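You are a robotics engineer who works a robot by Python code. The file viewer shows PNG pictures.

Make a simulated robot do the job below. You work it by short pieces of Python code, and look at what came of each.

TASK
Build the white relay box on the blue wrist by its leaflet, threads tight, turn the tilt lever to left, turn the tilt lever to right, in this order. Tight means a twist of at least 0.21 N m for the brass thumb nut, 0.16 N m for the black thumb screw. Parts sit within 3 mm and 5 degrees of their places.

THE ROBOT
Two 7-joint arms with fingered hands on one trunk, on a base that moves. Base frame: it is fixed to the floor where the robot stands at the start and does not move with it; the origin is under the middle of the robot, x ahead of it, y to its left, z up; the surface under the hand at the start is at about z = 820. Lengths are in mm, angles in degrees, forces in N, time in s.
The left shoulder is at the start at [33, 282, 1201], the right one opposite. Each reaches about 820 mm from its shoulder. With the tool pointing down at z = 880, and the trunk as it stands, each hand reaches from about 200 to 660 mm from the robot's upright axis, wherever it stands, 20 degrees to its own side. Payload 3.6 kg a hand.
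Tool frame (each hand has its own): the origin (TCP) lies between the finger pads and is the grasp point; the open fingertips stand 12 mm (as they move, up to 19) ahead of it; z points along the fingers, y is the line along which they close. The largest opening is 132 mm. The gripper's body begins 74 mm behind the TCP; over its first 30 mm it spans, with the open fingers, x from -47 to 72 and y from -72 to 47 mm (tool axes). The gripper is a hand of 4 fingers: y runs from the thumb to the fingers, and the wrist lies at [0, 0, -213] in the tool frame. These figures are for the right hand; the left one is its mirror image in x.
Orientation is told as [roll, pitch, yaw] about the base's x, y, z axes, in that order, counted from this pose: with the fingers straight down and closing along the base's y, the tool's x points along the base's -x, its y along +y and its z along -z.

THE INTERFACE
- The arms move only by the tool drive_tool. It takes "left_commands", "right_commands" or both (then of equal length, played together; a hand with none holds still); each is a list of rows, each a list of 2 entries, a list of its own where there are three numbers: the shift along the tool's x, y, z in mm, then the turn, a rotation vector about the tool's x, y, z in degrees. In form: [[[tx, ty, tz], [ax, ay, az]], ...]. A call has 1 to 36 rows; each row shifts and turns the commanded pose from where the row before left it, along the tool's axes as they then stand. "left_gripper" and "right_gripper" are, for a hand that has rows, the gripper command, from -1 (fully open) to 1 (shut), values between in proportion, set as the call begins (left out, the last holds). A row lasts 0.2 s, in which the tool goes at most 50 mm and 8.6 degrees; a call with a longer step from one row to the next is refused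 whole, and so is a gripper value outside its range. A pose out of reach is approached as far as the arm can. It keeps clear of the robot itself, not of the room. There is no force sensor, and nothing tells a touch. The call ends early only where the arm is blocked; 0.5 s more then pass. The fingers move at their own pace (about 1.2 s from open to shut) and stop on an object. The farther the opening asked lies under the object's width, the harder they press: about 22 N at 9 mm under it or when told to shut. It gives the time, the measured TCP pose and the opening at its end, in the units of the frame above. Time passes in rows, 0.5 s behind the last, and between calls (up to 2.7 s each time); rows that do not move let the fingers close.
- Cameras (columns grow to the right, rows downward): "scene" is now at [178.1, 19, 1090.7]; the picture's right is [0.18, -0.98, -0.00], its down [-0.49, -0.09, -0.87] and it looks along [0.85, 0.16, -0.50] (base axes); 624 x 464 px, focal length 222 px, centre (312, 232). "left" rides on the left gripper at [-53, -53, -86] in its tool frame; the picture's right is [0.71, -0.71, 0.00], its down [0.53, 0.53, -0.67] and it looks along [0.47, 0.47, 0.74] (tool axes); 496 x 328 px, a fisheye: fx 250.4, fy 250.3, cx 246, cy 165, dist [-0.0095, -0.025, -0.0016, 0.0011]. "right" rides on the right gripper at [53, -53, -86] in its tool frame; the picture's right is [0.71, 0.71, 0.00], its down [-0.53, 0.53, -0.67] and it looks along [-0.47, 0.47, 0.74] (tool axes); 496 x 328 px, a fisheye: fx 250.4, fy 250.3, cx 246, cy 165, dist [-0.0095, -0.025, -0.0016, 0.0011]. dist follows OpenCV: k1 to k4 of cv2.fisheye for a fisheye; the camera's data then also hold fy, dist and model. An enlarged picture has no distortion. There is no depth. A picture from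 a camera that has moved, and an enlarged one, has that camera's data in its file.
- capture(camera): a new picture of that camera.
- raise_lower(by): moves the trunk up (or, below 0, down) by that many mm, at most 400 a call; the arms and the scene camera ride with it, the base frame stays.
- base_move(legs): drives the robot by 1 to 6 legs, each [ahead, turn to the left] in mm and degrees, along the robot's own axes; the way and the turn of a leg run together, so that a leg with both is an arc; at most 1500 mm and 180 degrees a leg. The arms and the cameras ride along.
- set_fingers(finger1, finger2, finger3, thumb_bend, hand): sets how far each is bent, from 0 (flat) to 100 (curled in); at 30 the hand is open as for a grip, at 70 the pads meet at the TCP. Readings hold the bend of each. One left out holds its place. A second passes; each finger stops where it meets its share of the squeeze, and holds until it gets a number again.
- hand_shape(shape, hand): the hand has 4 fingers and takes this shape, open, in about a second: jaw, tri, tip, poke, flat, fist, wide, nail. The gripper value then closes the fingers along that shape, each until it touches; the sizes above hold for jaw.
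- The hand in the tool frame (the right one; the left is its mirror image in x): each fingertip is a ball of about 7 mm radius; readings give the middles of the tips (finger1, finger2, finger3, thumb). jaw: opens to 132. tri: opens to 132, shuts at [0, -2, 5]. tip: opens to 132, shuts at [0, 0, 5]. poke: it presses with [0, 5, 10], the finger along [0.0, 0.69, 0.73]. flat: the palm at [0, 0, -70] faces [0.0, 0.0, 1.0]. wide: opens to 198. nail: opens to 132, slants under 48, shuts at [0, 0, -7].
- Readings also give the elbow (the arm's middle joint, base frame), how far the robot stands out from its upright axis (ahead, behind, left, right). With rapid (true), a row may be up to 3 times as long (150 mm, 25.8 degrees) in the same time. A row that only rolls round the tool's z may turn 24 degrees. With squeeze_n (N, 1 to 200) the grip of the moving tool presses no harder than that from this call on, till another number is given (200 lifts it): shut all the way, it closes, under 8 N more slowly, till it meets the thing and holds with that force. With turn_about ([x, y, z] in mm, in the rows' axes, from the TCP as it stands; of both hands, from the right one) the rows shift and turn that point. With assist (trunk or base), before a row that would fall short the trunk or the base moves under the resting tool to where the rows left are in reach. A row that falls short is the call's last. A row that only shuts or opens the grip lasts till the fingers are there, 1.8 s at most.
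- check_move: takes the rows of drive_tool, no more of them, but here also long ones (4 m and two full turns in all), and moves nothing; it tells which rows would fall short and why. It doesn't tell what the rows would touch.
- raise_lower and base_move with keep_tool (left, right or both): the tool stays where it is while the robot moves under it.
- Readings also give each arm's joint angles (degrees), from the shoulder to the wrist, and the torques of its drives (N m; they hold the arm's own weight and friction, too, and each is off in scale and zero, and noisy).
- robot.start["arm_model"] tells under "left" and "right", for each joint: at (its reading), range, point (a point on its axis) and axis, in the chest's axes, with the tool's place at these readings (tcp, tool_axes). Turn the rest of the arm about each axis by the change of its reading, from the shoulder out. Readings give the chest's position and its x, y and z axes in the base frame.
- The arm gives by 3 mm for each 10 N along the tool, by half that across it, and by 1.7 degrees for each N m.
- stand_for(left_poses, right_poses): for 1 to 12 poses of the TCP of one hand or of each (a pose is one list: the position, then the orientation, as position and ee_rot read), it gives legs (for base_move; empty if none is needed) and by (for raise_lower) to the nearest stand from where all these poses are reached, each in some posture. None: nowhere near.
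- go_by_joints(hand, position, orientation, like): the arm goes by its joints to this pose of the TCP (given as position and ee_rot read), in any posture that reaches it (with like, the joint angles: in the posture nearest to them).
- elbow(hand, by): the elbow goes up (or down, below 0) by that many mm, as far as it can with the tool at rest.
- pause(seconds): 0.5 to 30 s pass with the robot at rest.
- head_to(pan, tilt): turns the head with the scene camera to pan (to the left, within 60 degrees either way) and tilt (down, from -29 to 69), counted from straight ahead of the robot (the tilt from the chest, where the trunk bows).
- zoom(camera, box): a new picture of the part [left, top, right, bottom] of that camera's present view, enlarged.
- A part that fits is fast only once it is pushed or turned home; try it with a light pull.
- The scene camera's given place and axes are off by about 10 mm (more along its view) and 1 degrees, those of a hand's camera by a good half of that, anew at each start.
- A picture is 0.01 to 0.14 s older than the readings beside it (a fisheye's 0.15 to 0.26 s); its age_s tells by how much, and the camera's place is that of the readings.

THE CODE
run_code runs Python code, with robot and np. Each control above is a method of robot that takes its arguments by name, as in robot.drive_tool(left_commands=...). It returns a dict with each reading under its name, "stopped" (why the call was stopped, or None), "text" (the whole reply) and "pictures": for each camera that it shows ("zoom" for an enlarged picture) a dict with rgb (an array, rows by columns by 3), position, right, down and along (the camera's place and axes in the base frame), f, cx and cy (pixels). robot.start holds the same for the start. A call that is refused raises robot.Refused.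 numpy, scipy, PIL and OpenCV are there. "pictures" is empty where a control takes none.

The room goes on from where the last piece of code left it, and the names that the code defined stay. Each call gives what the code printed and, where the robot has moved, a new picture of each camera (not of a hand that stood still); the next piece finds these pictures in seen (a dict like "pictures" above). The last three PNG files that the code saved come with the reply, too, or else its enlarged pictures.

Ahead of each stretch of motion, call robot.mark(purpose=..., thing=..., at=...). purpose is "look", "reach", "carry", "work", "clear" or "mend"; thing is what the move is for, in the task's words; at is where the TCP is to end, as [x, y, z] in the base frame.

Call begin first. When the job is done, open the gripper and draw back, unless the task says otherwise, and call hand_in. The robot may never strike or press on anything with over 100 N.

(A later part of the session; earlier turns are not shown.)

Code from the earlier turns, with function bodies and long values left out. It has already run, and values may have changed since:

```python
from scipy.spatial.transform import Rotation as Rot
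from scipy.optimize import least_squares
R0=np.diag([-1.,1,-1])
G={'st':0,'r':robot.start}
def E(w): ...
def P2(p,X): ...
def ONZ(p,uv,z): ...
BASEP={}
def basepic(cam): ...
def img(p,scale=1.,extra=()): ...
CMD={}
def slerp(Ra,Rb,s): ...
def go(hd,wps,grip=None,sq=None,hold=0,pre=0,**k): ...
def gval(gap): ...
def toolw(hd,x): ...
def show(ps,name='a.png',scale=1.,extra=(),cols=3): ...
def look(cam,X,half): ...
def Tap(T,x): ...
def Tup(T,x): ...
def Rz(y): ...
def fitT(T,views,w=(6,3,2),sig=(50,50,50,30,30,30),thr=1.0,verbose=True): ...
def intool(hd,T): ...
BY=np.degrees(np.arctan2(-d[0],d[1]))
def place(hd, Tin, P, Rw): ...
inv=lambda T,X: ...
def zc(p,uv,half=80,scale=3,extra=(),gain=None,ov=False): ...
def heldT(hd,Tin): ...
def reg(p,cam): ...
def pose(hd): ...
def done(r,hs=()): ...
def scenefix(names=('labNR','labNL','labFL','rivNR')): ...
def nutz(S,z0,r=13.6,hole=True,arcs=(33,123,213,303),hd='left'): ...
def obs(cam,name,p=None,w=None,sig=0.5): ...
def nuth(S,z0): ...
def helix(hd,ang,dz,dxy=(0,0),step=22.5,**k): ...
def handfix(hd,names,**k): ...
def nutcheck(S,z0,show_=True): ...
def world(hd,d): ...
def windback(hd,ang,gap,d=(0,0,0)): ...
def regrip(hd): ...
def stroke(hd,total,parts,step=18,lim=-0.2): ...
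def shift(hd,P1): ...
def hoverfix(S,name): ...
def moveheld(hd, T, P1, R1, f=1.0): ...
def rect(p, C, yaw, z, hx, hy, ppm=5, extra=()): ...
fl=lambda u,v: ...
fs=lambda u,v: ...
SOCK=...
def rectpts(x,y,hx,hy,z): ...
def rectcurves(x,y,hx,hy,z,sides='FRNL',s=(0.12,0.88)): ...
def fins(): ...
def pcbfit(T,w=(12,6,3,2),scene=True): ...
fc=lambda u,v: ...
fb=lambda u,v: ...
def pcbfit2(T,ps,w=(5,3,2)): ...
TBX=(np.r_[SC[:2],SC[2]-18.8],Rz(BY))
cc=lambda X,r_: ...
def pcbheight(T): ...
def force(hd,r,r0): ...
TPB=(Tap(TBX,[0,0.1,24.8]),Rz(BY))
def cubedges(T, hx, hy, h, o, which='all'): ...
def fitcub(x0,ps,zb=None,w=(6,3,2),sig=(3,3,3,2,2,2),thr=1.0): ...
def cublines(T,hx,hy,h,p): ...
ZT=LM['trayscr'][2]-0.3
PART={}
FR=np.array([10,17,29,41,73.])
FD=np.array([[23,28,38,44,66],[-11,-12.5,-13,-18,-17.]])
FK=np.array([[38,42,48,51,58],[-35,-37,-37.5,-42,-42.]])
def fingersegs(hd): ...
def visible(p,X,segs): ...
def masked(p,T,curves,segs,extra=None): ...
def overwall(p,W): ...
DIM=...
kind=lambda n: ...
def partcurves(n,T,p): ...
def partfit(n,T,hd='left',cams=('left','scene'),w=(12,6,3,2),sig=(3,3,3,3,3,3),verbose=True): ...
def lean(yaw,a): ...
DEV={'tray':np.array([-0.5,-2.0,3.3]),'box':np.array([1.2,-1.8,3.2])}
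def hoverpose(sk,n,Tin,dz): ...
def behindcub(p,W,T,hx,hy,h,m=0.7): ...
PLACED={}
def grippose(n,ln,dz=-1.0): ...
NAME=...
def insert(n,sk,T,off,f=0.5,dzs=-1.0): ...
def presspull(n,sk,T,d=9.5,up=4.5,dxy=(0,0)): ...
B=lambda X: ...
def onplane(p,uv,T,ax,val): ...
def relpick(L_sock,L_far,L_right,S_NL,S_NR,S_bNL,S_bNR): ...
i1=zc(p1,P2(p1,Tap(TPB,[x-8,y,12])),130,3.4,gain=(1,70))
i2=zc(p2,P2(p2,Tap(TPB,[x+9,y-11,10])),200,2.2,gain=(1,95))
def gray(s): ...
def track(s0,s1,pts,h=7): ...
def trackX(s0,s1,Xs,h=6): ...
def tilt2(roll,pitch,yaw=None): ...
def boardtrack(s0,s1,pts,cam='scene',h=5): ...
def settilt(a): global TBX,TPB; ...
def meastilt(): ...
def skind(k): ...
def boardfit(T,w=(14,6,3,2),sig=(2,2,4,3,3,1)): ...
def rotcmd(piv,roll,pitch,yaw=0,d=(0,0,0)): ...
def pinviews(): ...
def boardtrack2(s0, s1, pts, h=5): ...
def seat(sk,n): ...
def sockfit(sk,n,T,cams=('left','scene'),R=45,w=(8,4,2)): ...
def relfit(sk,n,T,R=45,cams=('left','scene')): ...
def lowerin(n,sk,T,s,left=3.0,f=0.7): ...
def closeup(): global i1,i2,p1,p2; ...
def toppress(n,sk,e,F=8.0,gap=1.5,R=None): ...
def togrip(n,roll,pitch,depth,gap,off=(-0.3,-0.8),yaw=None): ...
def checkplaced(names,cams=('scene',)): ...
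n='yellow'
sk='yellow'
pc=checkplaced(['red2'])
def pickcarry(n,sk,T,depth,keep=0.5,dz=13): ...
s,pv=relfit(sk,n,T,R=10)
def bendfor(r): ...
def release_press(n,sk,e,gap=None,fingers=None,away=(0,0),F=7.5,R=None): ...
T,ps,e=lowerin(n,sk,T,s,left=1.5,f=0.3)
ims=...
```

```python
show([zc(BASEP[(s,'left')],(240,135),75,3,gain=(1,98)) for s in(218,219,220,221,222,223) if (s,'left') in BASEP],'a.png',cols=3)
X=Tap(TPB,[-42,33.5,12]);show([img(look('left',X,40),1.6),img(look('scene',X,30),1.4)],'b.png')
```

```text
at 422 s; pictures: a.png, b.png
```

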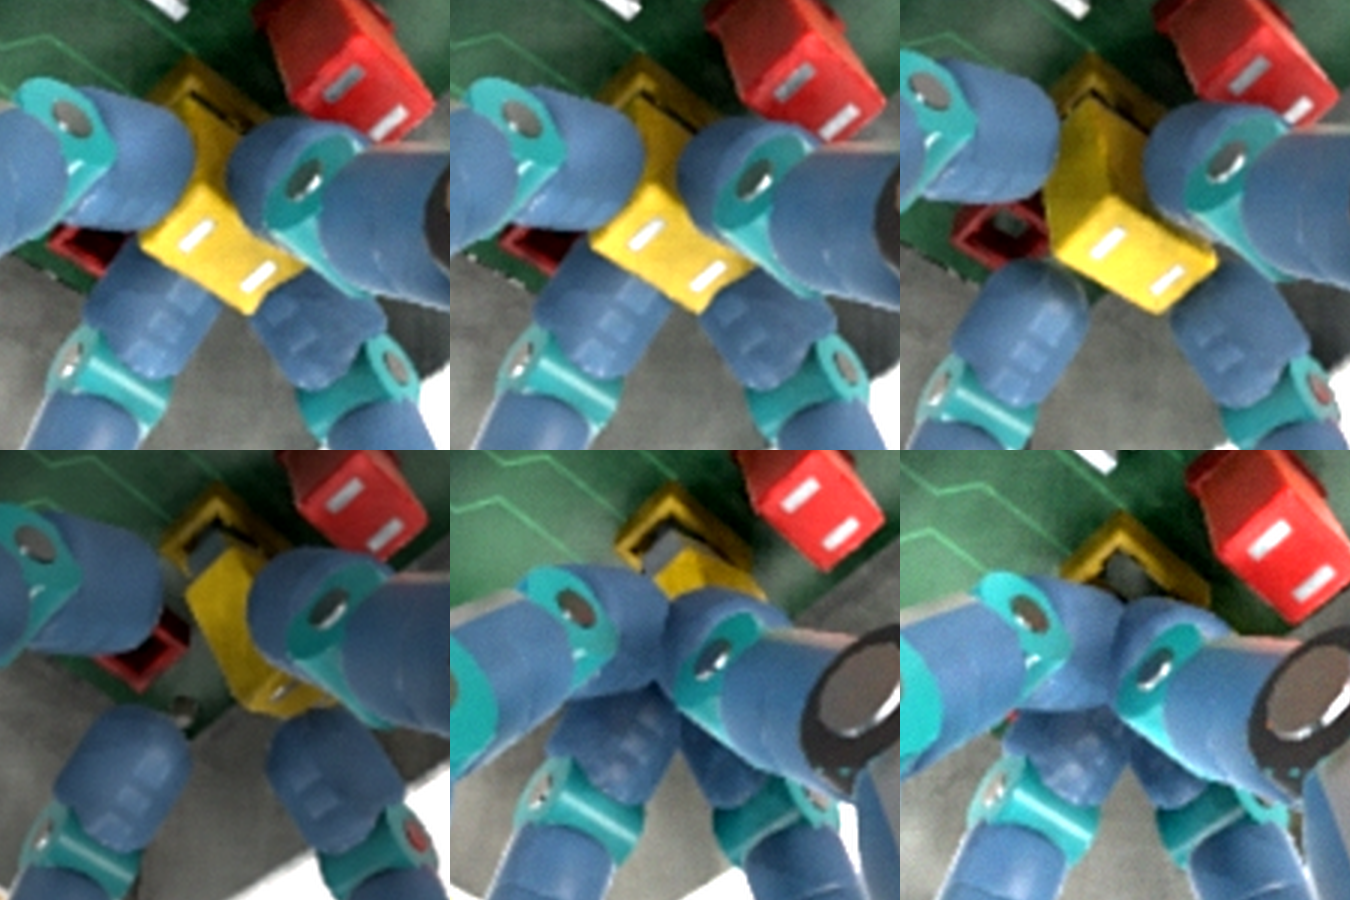

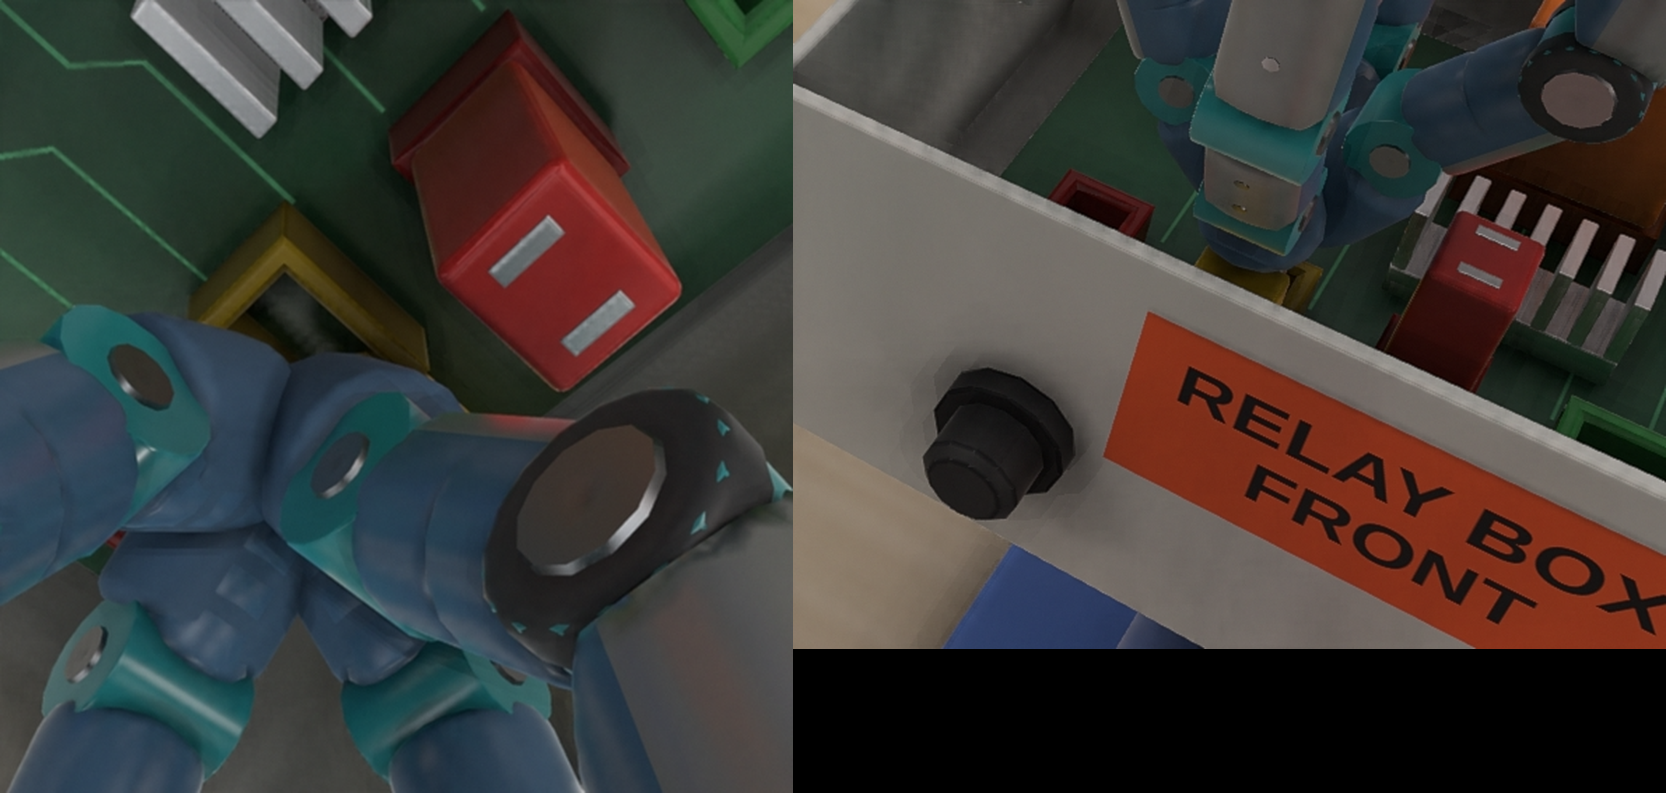

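```python
robot.mark(purpose='mend',thing='yellow fuse',at=[503,183,1065])
P,R=CMD['left']
go('left',[(P+[0,0,24],R,10)])
r=go('left',[(P+[-6,0,36],R,8)],grip=gval(50),hold=3)
X=Tap(TPB,[-45,33.5,12]);pl=look('left',X,32);psn=look('scene',X,25);show([img(pl,2),img(psn,1.4)],'b.png')
```

```text
st 224 t 422.8 left [ 509.4  182.6 1056.1] [0.1 0.  6.8] gap 0.3 | dev [-0.1 -3.8  3. ] [0.1 0.  0.5] q7 5.8 tq [11.26, 5.61, 3.81, -0.2, -0.16, 0.0, 0.13]
st 225 t 423.9 left [ 503.3  183.  1067.9] [0.1 0.  6.7] gap 49.1 | dev [-0.2 -3.4  2.8] [0.1 0.1 0.5] q7 6.7 tq [11.03, 4.47, 3.72, -0.6, -0.13, -0.07, 0.1]
at 424 s; pictures: scene, left, b.png
```

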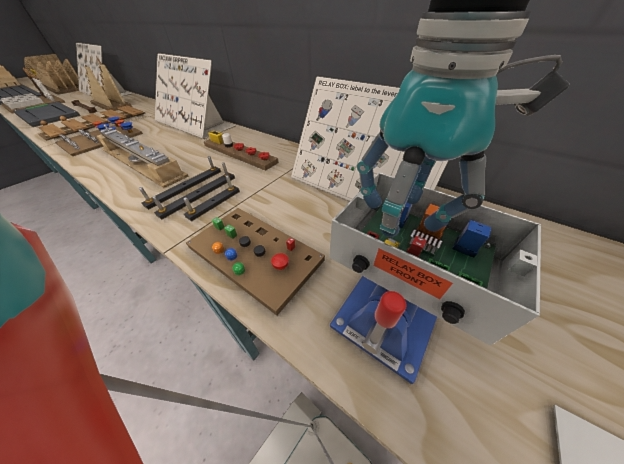

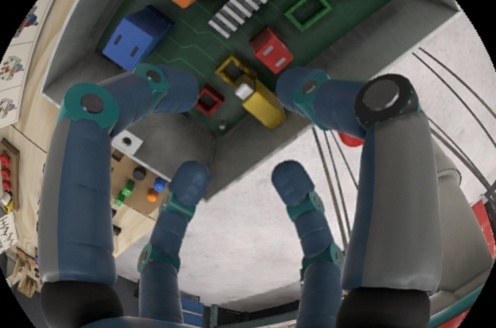

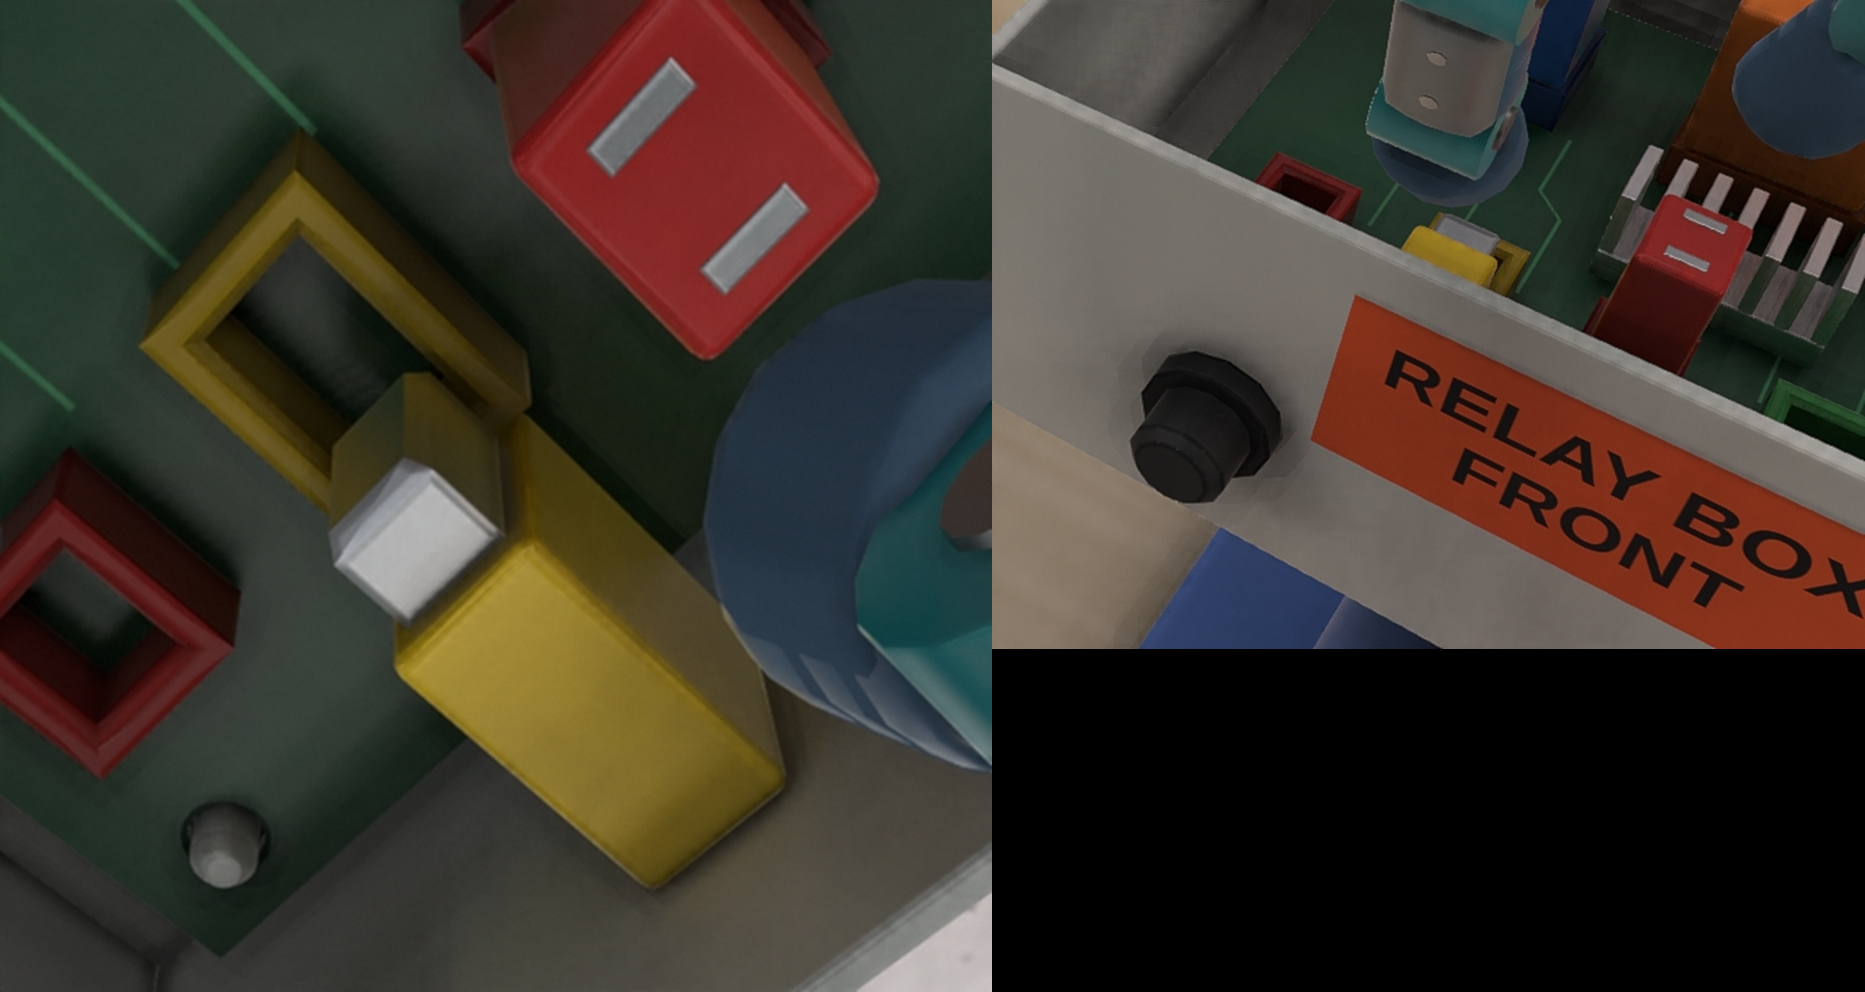

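```python
hx,hy,hh=DIM['yellow']
# corners of the upper (narrow) face in the hand camera: foot-right, head-right, head-left, foot-left ; foot tip corners
uv=np.array([[533,538],[790,780],[655,892],[392,670],[527,415]])/2
Xb=np.array([[hx,-hy,-hh],[hx,-hy,0],[hx,hy,0],[hx,hy,-hh],[-hx,-hy,-hh]])
T0=(Tap(TPB,[-66,33.5,16]),TPB[1]@E([0,-90,0]))
sol=least_squares(lambda z:np.r_[(P2(pl,Tap(Tup(T0,z),Xb))-uv).ravel(),2*(P2(psn,Tap(Tup(T0,z),[[hx,hy,-hh],[hx,-hy,-hh]]))-(np.array([[1412,222],[1502,262]])-[992,0])/1.4).ravel()],np.zeros(6));TY=Tup(T0,sol.x);print(np.round(sol.fun,1))
for it in range(1):
    TY=fitT(TY,[(pl,masked(pl,TY,partcurves('yellow',TY,pl),fingersegs('left'))),(psn,masked(psn,TY,partcurves('yellow',TY,psn),fingersegs('left'),overwall))],w=(5,3,2),sig=(1,1,1,2,2,2),thr=0.5,verbose=False)
print('head',inv(TPB,TY[0]),'axis',TPB[1].T@TY[1][:,2],'up',TPB[1].T@TY[1][:,0]);print(np.round(inv(TPB,Tap(TY,Xb)),1))
show([img(pl,1.5),img(psn,1.2)],'a.png')
sc=basepic('scene')
for nm,u in(('leaf BL',(292,178)),('leaf B mid',(340,199))): print(nm,ONZ(sc,np.array(u,float),823.))
print('tray corners',[np.round(ONZ(sc,np.array(u,float),ZT)) for u in((324,258),(278,306),(187,244),(232,204))])
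show([img(reg(robot.zoom(camera='scene',box=[150,60,400,300])['pictures']['zoom'],'scene'),2),img(reg(robot.zoom(camera='scene',box=[460,30,600,160])['pictures']['zoom'],'scene'),1.3)],'b.png')
```

```text
[-6.6  3.4  0.9  5.7  3.4  2.2 -0.8 -0.4 -5.9 -2.9 12.1  8.9 -5.5 -1.7]
head [-67.64  33.57  16.75] axis [-1.   -0.   -0.01] up [-0.01  0.04  1.  ]
[[-41.6  28.   27.5]
 [-67.8  27.9  27.1]
 [-67.8  40.   26.7]
 [-41.6  40.   27. ]
 [-41.3  27.2   7.2]]
leaf BL [728.36 628.44 823.  ]
leaf B mid [742.77 435.24 823.  ]
tray corners [array([531., 317., 840.]), array([389., 307., 840.]), array([346., 583., 840.]), array([503., 636., 840.])]
shrunk
at 424 s; pictures: a.png, b.png
```

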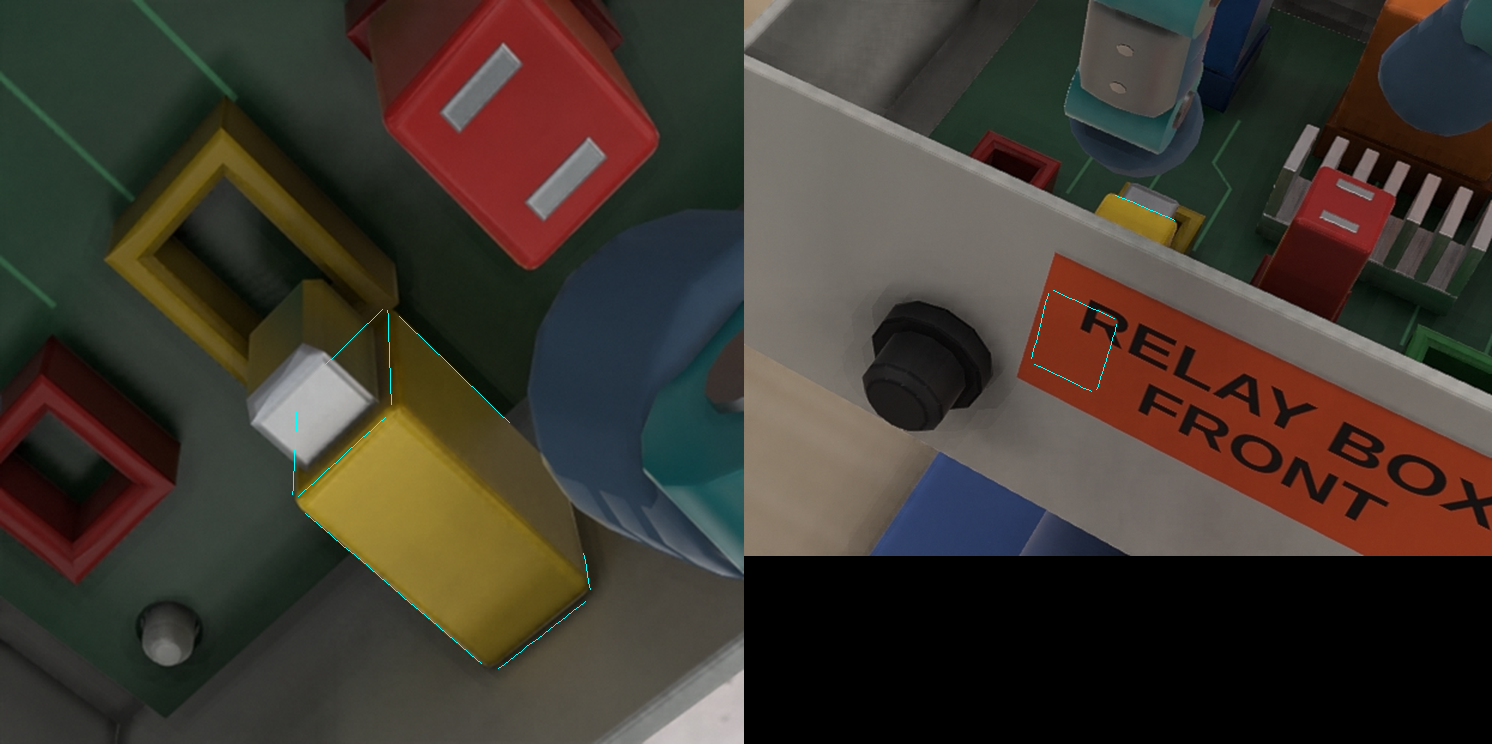

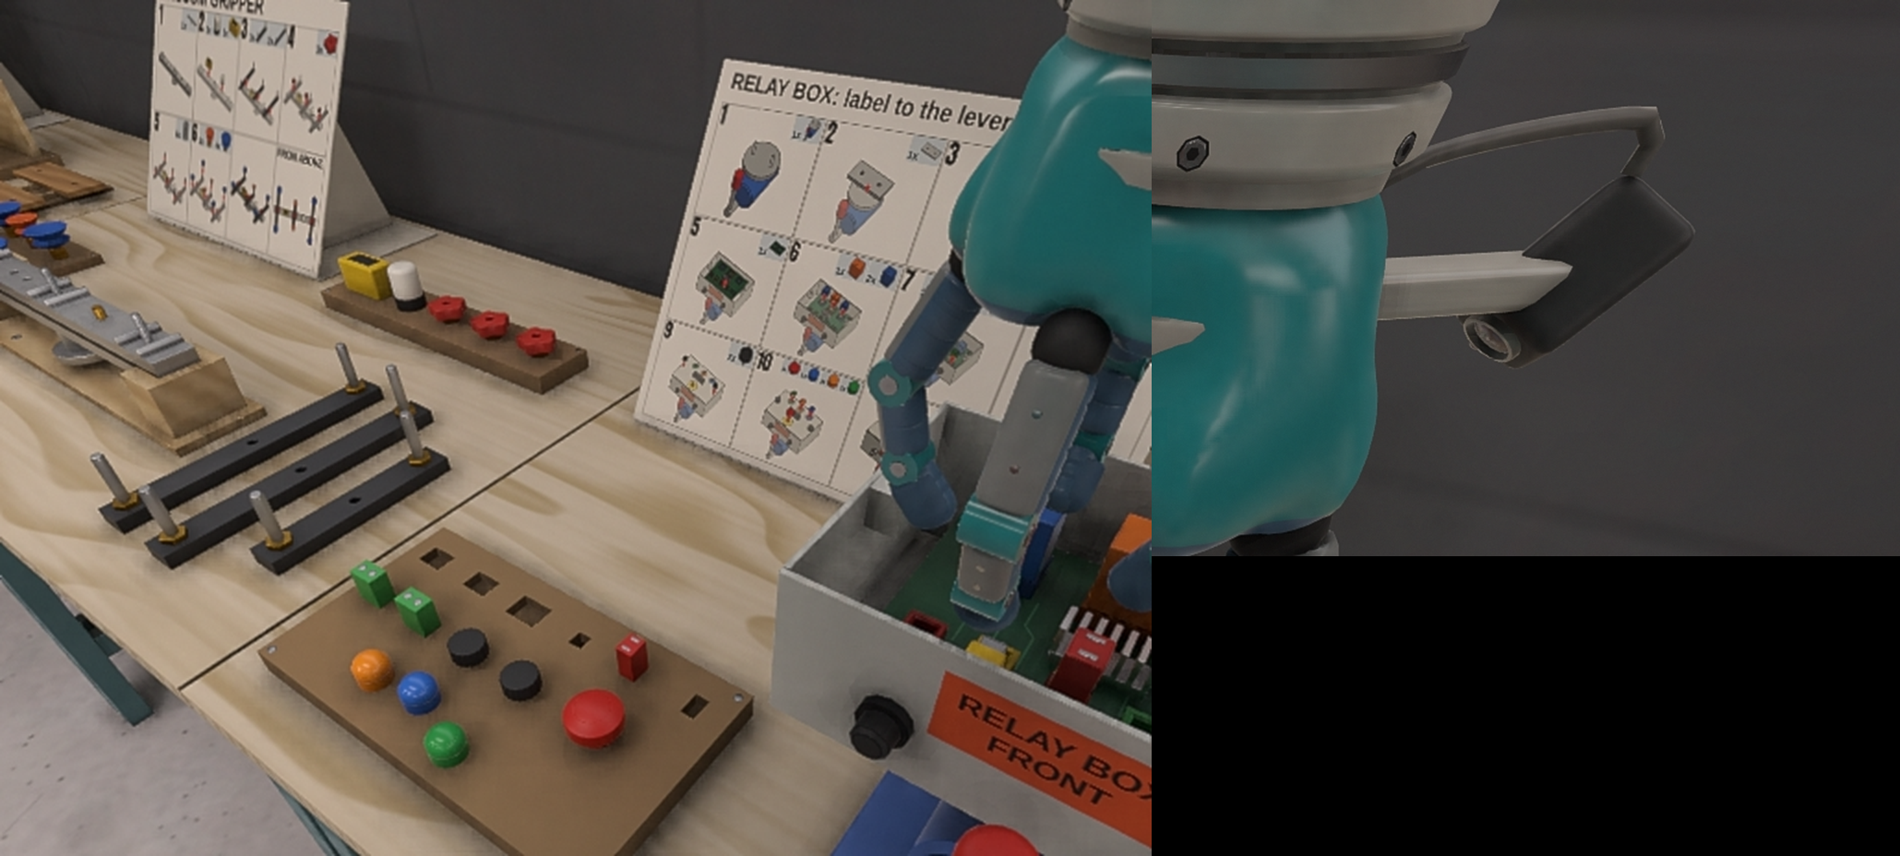

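```python
import inspect
print(TY)
print(TPB)
print(pose('left'))
r=G['r']
print({k:v for k,v in r.items() if k not in ('pictures','text')})
```

```text
(array([ 471.53,  179.08, 1008.71]), array([[-0.02, -0.12, -0.99],
       [ 0.03,  0.99, -0.12],
       [ 1.  , -0.03, -0.01]]))
(array([542.64, 153.87, 991.66]), array([[ 0.99, -0.12,  0.  ],
       [ 0.12,  0.99, -0.01],
       [-0.  ,  0.01,  1.  ]]))
(array([ 503.27,  183.03, 1067.91]), array([[-0.99, -0.12, -0.  ],
       [-0.12,  0.99,  0.  ],
       [ 0.  ,  0.  , -1.  ]]))
{'stopped': None, 'time_s': 423.9, 'left_position': [503.5, 182.4, 1068.0], 'left_ee_rot': [0.1, 0.0, 6.7], 'left_finger_gap': 49.1, 'left_shape': 'jaw', 'left_bend': [55.0, 55.0, 55.0, 55.0], 'left_fingertips': [[-30.6, 0.3, 5.3], [0.3, 32.1, 4.8], [31.2, 0.2, 5.2], [1.3, -31.1, 5.1]], 'left_joint angles': [94.9, 38.7, -102.9, 114.7, -91.5, 60.9, 6.7], 'left_joint torques': [11.03, 4.47, 3.72, -0.6, -0.13, -0.07, 0.1], 'left_elbow': [471.5, 432.8, 1425.7], 'right_position': [532.9, -93.9, 1220.3], 'right_ee_rot': [-0.5, 0.5, -120.9], 'right_finger_gap': 101.6, 'right_shape': 'fingers', 'right_bend': [24.0, 18.0, 24.0, 7.0], 'right_fingertips': [[80.5, 1.0, 1.2], [0.3, 85.0, -1.2], [-78.5, -0.8, 0.8], [-0.3, -85.4, -1.2]], 'right_joint angles': [77.8, 55.5, -58.2, 120.2, 97.1, -98.0, 115.1], 'right_joint torques': [12.37, 3.15, 5.02, -1.06, -0.01, -0.03, -0.11], 'right_elbow': [473.4, -377.0, 1387.9], "left joints allow a turn about the tool's z of": [170.0, -160.0], 'trunk travel left (down, up)': [-634.0, 42.0], 'robot x, y, heading': [151.2, 59.6, 3.3], 'stands out': [452.0, 258.0, 422.0, 521.0], 'chest position': [153.5, 61.5, 1357.7], 'chest axes': [[0.9985, 0.0551, -0.0014], [-0.0551, 0.9985, 0.0001], [0.0014, 0.0, 1.0]], 'head pan, tilt':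 [40.1, 45.1]}
at 424 s; pictures: none, as the robot has not moved
```

```python
pl=robot.capture(camera='left')['pictures']['left']
ps=robot.capture(camera='scene')['pictures']['scene']
from PIL import Image
Image.fromarray(pl['rgb']).resize((992,656),Image.LANCZOS).save('l.png')
Image.fromarray(ps['rgb']).resize((1248,928),Image.LANCZOS).save('s.png')
z=look('left',TY[0]+np.array([12,0,0]),45)
print(type(z), z.keys() if isinstance(z,dict) else None)
show([z],'z.png',scale=2)
```

```text
<class 'dict'> dict_keys(['position', 'right', 'down', 'along', 'f', 'cx', 'cy', 'age_s', 'rgb', 'key'])
at 424 s; pictures: l.png, s.png, z.png
```

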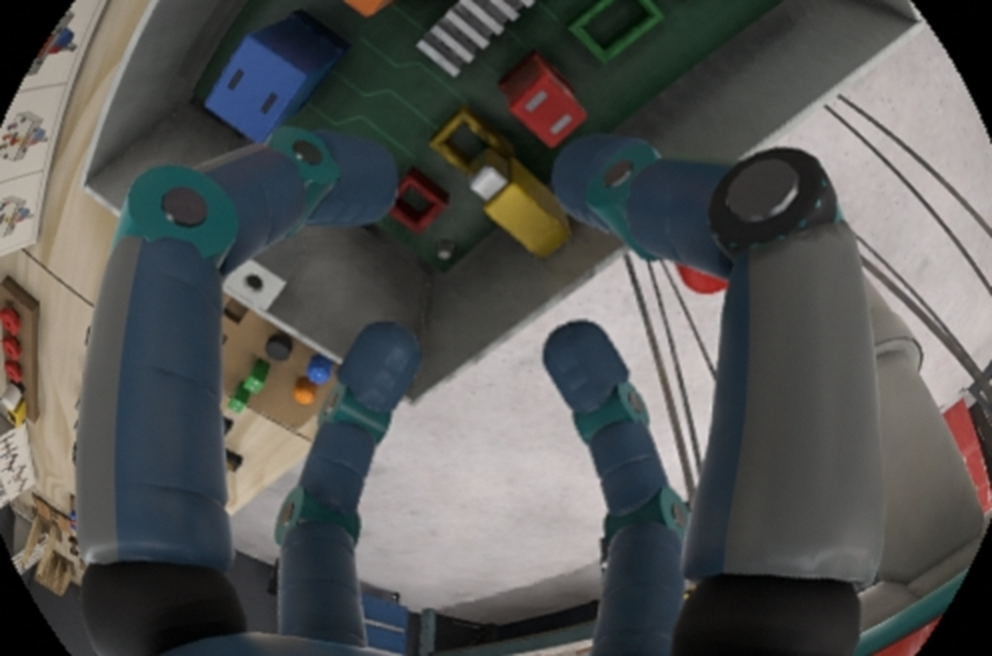

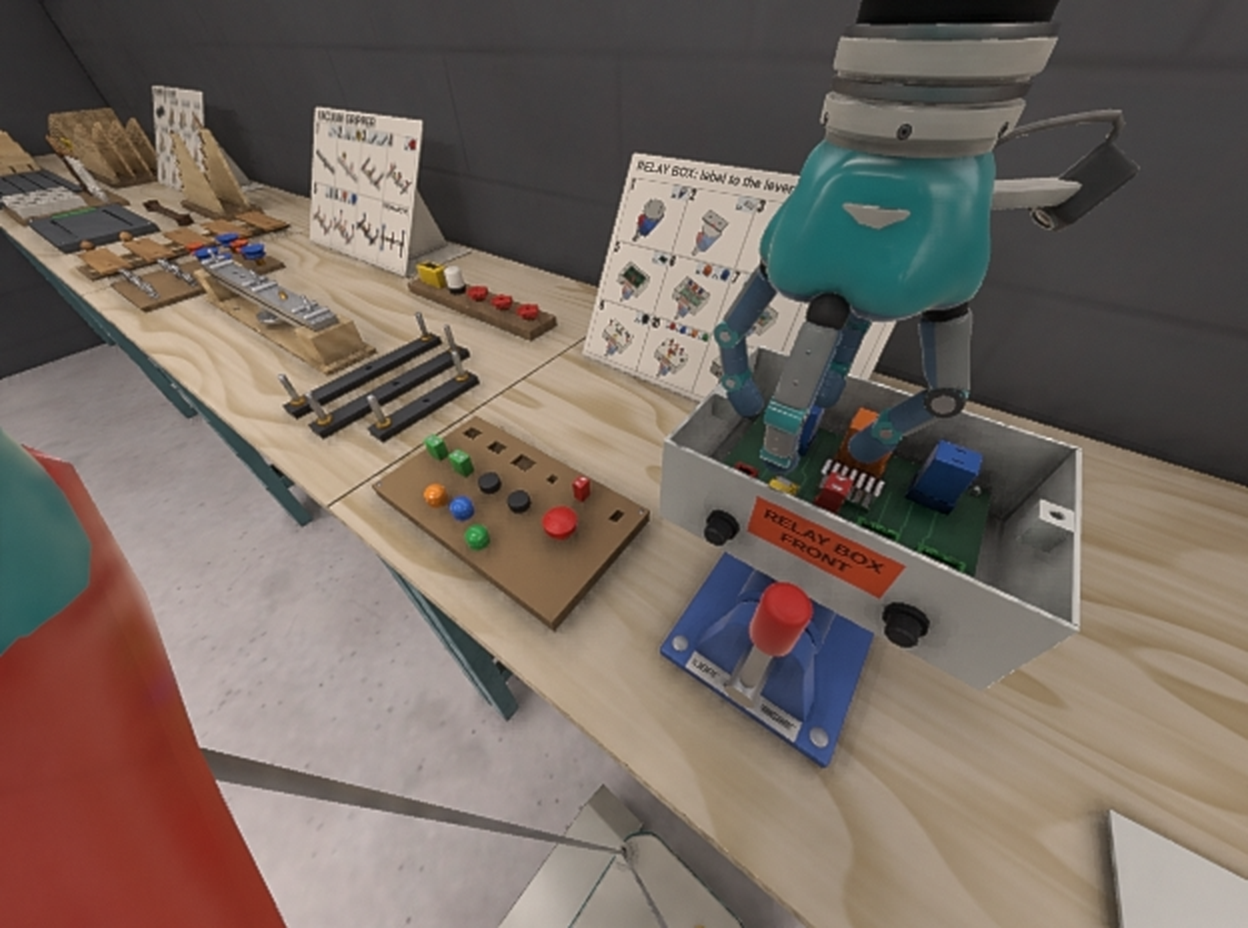

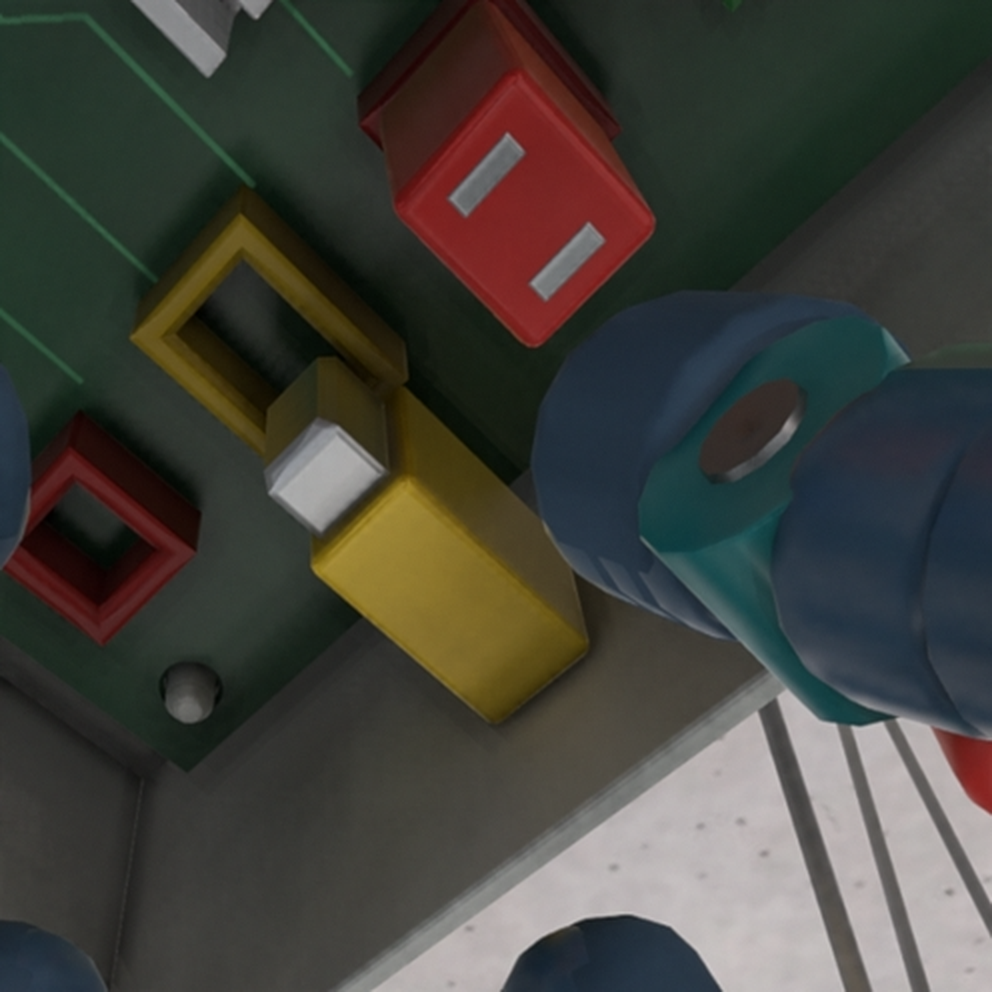

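```python
from scipy.spatial.transform import Rotation as Rot
def eul(R): return list(map(float,Rot.from_matrix(R@R0.T).as_euler('xyz',degrees=True)))
for yw in (6.7,-83.3,96.7):
  for pit in (45,55,65,72):
    Rp=Rz(6.7)@Rot.from_euler('y',pit,degrees=True).as_matrix()@Rz(yw-6.7)@R0
    P=[507.,342.,860.]
    try:
        s=robot.stand_for(left_poses=[P+eul(Rp)])
        print(yw,pit,{k:v for k,v in s.items() if k not in('pictures','text')})
    except Exception as e: print(yw,pit,e)
```

```text
6.7 45 {'stopped': None, 'legs': [[75.0, 0.0]], 'by': -100.0}
6.7 55 {'stopped': None, 'legs': [[75.0, 0.0]], 'by': -200.0}
6.7 65 {'stopped': None, 'legs': [[75.0, 0.0]], 'by': -300.0}
6.7 72 {'stopped': None, 'legs': [[75.0, 0.0]], 'by': -300.0}
-83.3 45 {'stopped': None, 'legs': [], 'by': -300.0}
-83.3 55 {'stopped': None, 'legs': [[75.0, 0.0]], 'by': -200.0}
-83.3 65 {'stopped': None, 'legs': [[75.0, 0.0]], 'by': -300.0}
-83.3 72 {'stopped': None, 'legs': [[75.0, 0.0]], 'by': -300.0}
96.7 45 {'stopped': None, 'legs': [], 'by': -300.0}
96.7 55 {'stopped': None, 'legs': [[75.0, 0.0]], 'by': -200.0}
96.7 65 {'stopped': None, 'legs': [[75.0, 0.0]], 'by': -300.0}
96.7 72 {'stopped': None, 'legs': [[75.0, 0.0]], 'by': -300.0}
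at 424 s; pictures: scene
```

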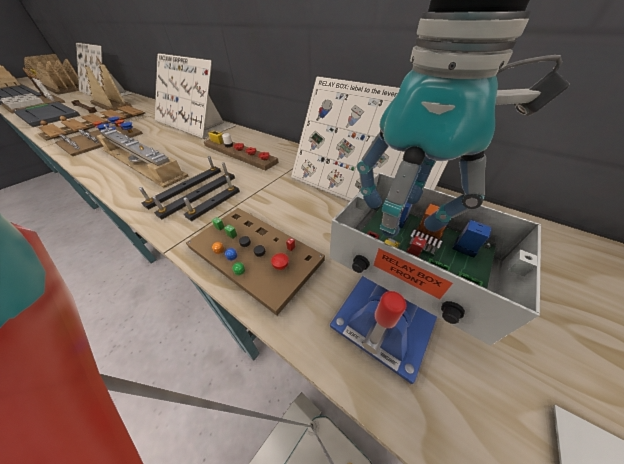

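```python
print(PLACED); print(DIM); print(SOCK)
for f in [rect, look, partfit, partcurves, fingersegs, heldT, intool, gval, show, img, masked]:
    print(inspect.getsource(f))
p=look('scene',np.array([500,345,840.]),70)
im=rect(p,np.array([500,345.]),0,839.9,60,60,ppm=6)
print(type(im))
```

```text
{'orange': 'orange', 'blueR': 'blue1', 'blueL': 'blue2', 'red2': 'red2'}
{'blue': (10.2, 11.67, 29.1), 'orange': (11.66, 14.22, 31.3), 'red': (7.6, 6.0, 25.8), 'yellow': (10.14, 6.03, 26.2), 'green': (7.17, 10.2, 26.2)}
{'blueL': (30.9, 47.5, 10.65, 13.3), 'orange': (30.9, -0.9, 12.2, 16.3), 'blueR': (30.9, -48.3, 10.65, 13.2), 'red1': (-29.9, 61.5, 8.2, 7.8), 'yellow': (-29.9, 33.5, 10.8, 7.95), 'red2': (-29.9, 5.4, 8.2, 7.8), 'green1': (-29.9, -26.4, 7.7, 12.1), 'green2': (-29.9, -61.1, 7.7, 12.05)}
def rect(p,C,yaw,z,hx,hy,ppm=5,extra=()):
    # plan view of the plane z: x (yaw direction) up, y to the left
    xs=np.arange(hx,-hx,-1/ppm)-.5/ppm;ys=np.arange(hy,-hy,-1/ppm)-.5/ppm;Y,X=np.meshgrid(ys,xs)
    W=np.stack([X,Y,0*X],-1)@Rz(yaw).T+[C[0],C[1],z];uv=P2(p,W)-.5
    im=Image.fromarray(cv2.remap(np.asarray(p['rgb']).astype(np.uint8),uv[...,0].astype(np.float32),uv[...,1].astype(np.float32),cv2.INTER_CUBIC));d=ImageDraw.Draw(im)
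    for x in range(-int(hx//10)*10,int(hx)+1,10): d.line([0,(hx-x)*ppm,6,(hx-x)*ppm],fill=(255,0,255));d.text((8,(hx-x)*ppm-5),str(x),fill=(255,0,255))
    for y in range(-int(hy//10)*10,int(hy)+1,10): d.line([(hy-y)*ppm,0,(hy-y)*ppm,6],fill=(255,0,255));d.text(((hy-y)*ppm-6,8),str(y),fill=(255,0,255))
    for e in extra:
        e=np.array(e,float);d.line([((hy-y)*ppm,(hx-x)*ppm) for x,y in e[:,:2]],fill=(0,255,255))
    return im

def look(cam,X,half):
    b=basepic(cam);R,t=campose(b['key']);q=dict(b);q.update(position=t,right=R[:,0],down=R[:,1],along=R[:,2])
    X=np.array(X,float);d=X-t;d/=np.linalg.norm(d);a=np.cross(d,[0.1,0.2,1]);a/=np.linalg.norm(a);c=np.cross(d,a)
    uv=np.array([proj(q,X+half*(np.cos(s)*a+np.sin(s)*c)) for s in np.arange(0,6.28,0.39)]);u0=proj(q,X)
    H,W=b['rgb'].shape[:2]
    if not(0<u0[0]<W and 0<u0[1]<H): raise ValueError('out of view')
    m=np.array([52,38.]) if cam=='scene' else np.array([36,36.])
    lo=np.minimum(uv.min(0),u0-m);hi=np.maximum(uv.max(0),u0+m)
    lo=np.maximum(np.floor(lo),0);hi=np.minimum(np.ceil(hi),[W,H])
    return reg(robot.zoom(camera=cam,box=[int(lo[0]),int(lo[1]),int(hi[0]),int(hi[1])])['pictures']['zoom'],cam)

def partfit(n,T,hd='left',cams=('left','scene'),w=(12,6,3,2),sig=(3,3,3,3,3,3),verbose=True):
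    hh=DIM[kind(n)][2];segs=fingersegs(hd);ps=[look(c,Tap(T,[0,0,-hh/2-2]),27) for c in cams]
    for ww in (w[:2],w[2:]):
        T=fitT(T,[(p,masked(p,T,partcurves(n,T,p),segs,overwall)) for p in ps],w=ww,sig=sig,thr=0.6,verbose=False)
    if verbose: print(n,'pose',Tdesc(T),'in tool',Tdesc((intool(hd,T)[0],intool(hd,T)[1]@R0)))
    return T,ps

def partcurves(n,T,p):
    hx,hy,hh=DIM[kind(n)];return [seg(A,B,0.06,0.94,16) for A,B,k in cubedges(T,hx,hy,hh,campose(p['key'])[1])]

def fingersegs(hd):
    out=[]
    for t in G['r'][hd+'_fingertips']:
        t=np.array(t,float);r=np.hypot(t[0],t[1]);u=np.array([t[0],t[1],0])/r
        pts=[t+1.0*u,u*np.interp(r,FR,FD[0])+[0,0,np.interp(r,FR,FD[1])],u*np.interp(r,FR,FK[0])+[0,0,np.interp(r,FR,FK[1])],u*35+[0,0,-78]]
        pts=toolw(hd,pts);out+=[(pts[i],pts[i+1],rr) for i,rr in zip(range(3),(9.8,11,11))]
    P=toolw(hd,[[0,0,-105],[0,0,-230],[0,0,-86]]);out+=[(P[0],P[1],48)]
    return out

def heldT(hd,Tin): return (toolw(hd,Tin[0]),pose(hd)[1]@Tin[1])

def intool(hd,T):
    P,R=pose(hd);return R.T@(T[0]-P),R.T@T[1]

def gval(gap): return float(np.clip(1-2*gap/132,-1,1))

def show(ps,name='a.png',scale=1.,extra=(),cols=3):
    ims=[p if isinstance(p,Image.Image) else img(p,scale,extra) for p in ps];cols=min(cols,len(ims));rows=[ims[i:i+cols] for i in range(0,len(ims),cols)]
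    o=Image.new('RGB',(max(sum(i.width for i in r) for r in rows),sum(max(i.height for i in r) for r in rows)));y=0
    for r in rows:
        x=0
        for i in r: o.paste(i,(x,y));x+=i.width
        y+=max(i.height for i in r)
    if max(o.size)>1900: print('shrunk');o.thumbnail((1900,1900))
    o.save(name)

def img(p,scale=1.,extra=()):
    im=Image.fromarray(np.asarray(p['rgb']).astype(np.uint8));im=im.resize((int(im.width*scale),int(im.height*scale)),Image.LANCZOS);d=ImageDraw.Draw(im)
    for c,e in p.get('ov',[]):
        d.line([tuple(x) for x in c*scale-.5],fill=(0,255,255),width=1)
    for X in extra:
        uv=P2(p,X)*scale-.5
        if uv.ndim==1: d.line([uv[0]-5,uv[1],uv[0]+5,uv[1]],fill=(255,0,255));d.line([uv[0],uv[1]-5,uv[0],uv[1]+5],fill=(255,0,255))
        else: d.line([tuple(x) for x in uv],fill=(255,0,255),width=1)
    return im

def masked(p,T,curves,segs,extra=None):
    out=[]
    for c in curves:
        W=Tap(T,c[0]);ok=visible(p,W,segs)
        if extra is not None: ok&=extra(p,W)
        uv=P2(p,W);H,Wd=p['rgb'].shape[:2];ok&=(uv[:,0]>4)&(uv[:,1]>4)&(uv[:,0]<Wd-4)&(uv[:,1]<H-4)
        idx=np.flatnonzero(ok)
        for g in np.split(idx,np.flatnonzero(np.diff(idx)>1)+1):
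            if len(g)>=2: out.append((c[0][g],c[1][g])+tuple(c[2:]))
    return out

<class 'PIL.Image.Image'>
at 424 s; pictures: 1350_zoom.png
```

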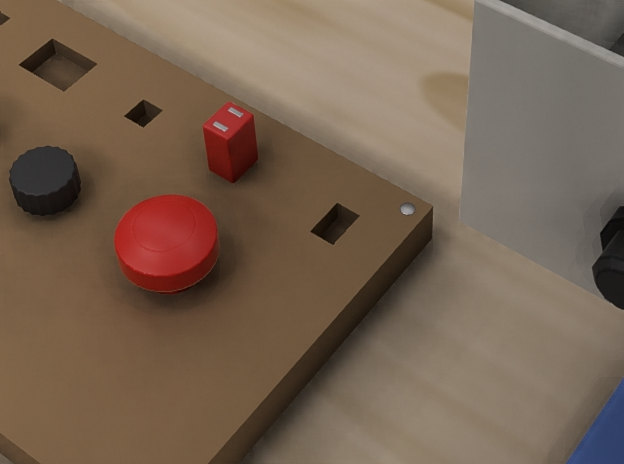

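```python
im=rect(p,np.array([507.66,342.12]),6.72,839.9,60,70,ppm=7)
p2=look('scene',np.array([512,345,840.]),35)
im2=rect(p2,np.array([507.66,342.12]),6.72,839.9,40,35,ppm=10.5)
show([im,im2],'a.png')
print(FR,FD,FK)
```

```text
[10. 17. 29. 41. 73.] [[ 23.   28.   38.   44.   66. ]
 [-11.  -12.5 -13.  -18.  -17. ]] [[ 38.   42.   48.   51.   58. ]
 [-35.  -37.  -37.5 -42.  -42. ]]
at 424 s; pictures: a.png
```

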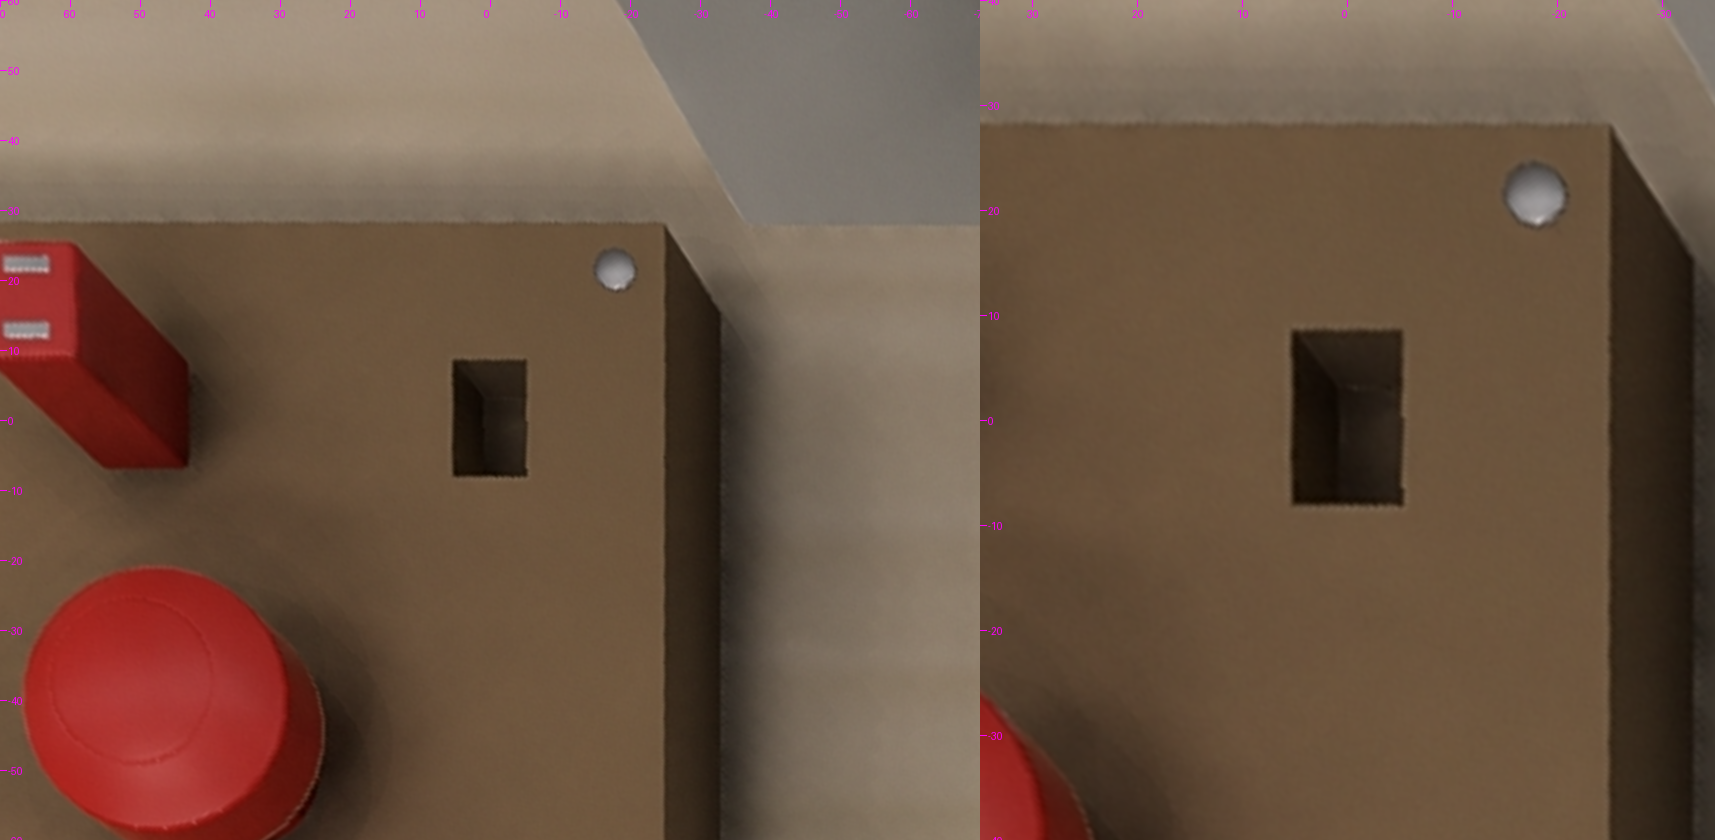

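```python
print(CMD['left'][0],pose('left')[0])
TH=(np.array([507.66,342.12,839.9])+Rz(6.72)@[0.25,0,0],Rz(6.72))
pin=Tap(TPB,[-49.5,33.6,20.0]);Rp=tilt2(0,-3,BY-5.3)
Pp=pin-Rp@[0,0,5.]
print('pinch',pin,'TCP',Pp)
robot.mark(purpose='mend',thing='yellow fuse',at=list(map(float,Pp)))
r=done(robot.hand_shape(shape='tip',hand='left'),['left']);print(r['left_fingertips'],r['left_finger_gap'])
dev=pose('left')[0]-CMD['left'][0]
r=go('left',[(Pp-dev+[0.5,0,46],Rp,8)],grip=gval(23),hold=1)
r=go('left',[(Pp-dev+[0.3,0,18],Rp,8)],hold=3)
print(r['left_fingertips'],r['left_finger_gap'],r['stopped'])
tips=toolw('left',r['left_fingertips']);print([np.round(inv(TPB,t),1) for t in tips])
a=look('left',pin,45);b=look('scene',pin,60)
show([a,b],'a.png',scale=1.4)
```

```text
[ 503.46  186.4  1065.1 ] [ 503.27  183.03 1067.91]
pinch [ 489.54  181.22 1011.95] TCP [ 489.28  181.21 1016.95]
st 226 t 424.8 left [ 503.3  183.  1067.8] [0.1 0.  6.7] gap 126.4 | dev [-0.1 -3.4  2.7] [0.1 0.1 0.5] q7 6.7 tq [10.95, 4.97, 3.68, -0.34, -0.18, -0.08, 0.12]
[[-91.0, -0.2, -6.2], [0.2, 71.6, 6.2], [91.5, 0.1, -6.2], [0.6, -70.8, 6.3]] 126.4
st 227 t 425.9 left [ 489.6  182.3 1064.1] [ 0.1 -2.8  1.7] gap 84.6 | dev [-0.3 -2.3  3.8] [0.1 0.2 0.2] q7 9.0 tq [10.43, 5.41, 3.81, -0.69, -0.1, -0.03, 0.08]
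st 228 t 428.9 left [ 489.   181.7 1036. ] [ 0.1 -2.7  1.7] gap 23.7 | dev [-0.8 -2.8  3.7] [0.1 0.3 0.2] q7 10.3 tq [10.98, 5.46, 3.61, 0.06, -0.16, -0.04, 0.11]
[[-95.9, 0.3, -10.2], [-0.6, 17.4, 4.9], [93.2, -0.2, -6.5], [0.1, -18.9, 4.9]] 23.7 None
[array([45. , 26.3, 58.8]), array([-47.6,  51.6,  39. ]), array([-143. ,   42.5,   46. ]), array([-51.5,  15.5,  39.3])]
at 429 s; pictures: scene, left, a.png
```

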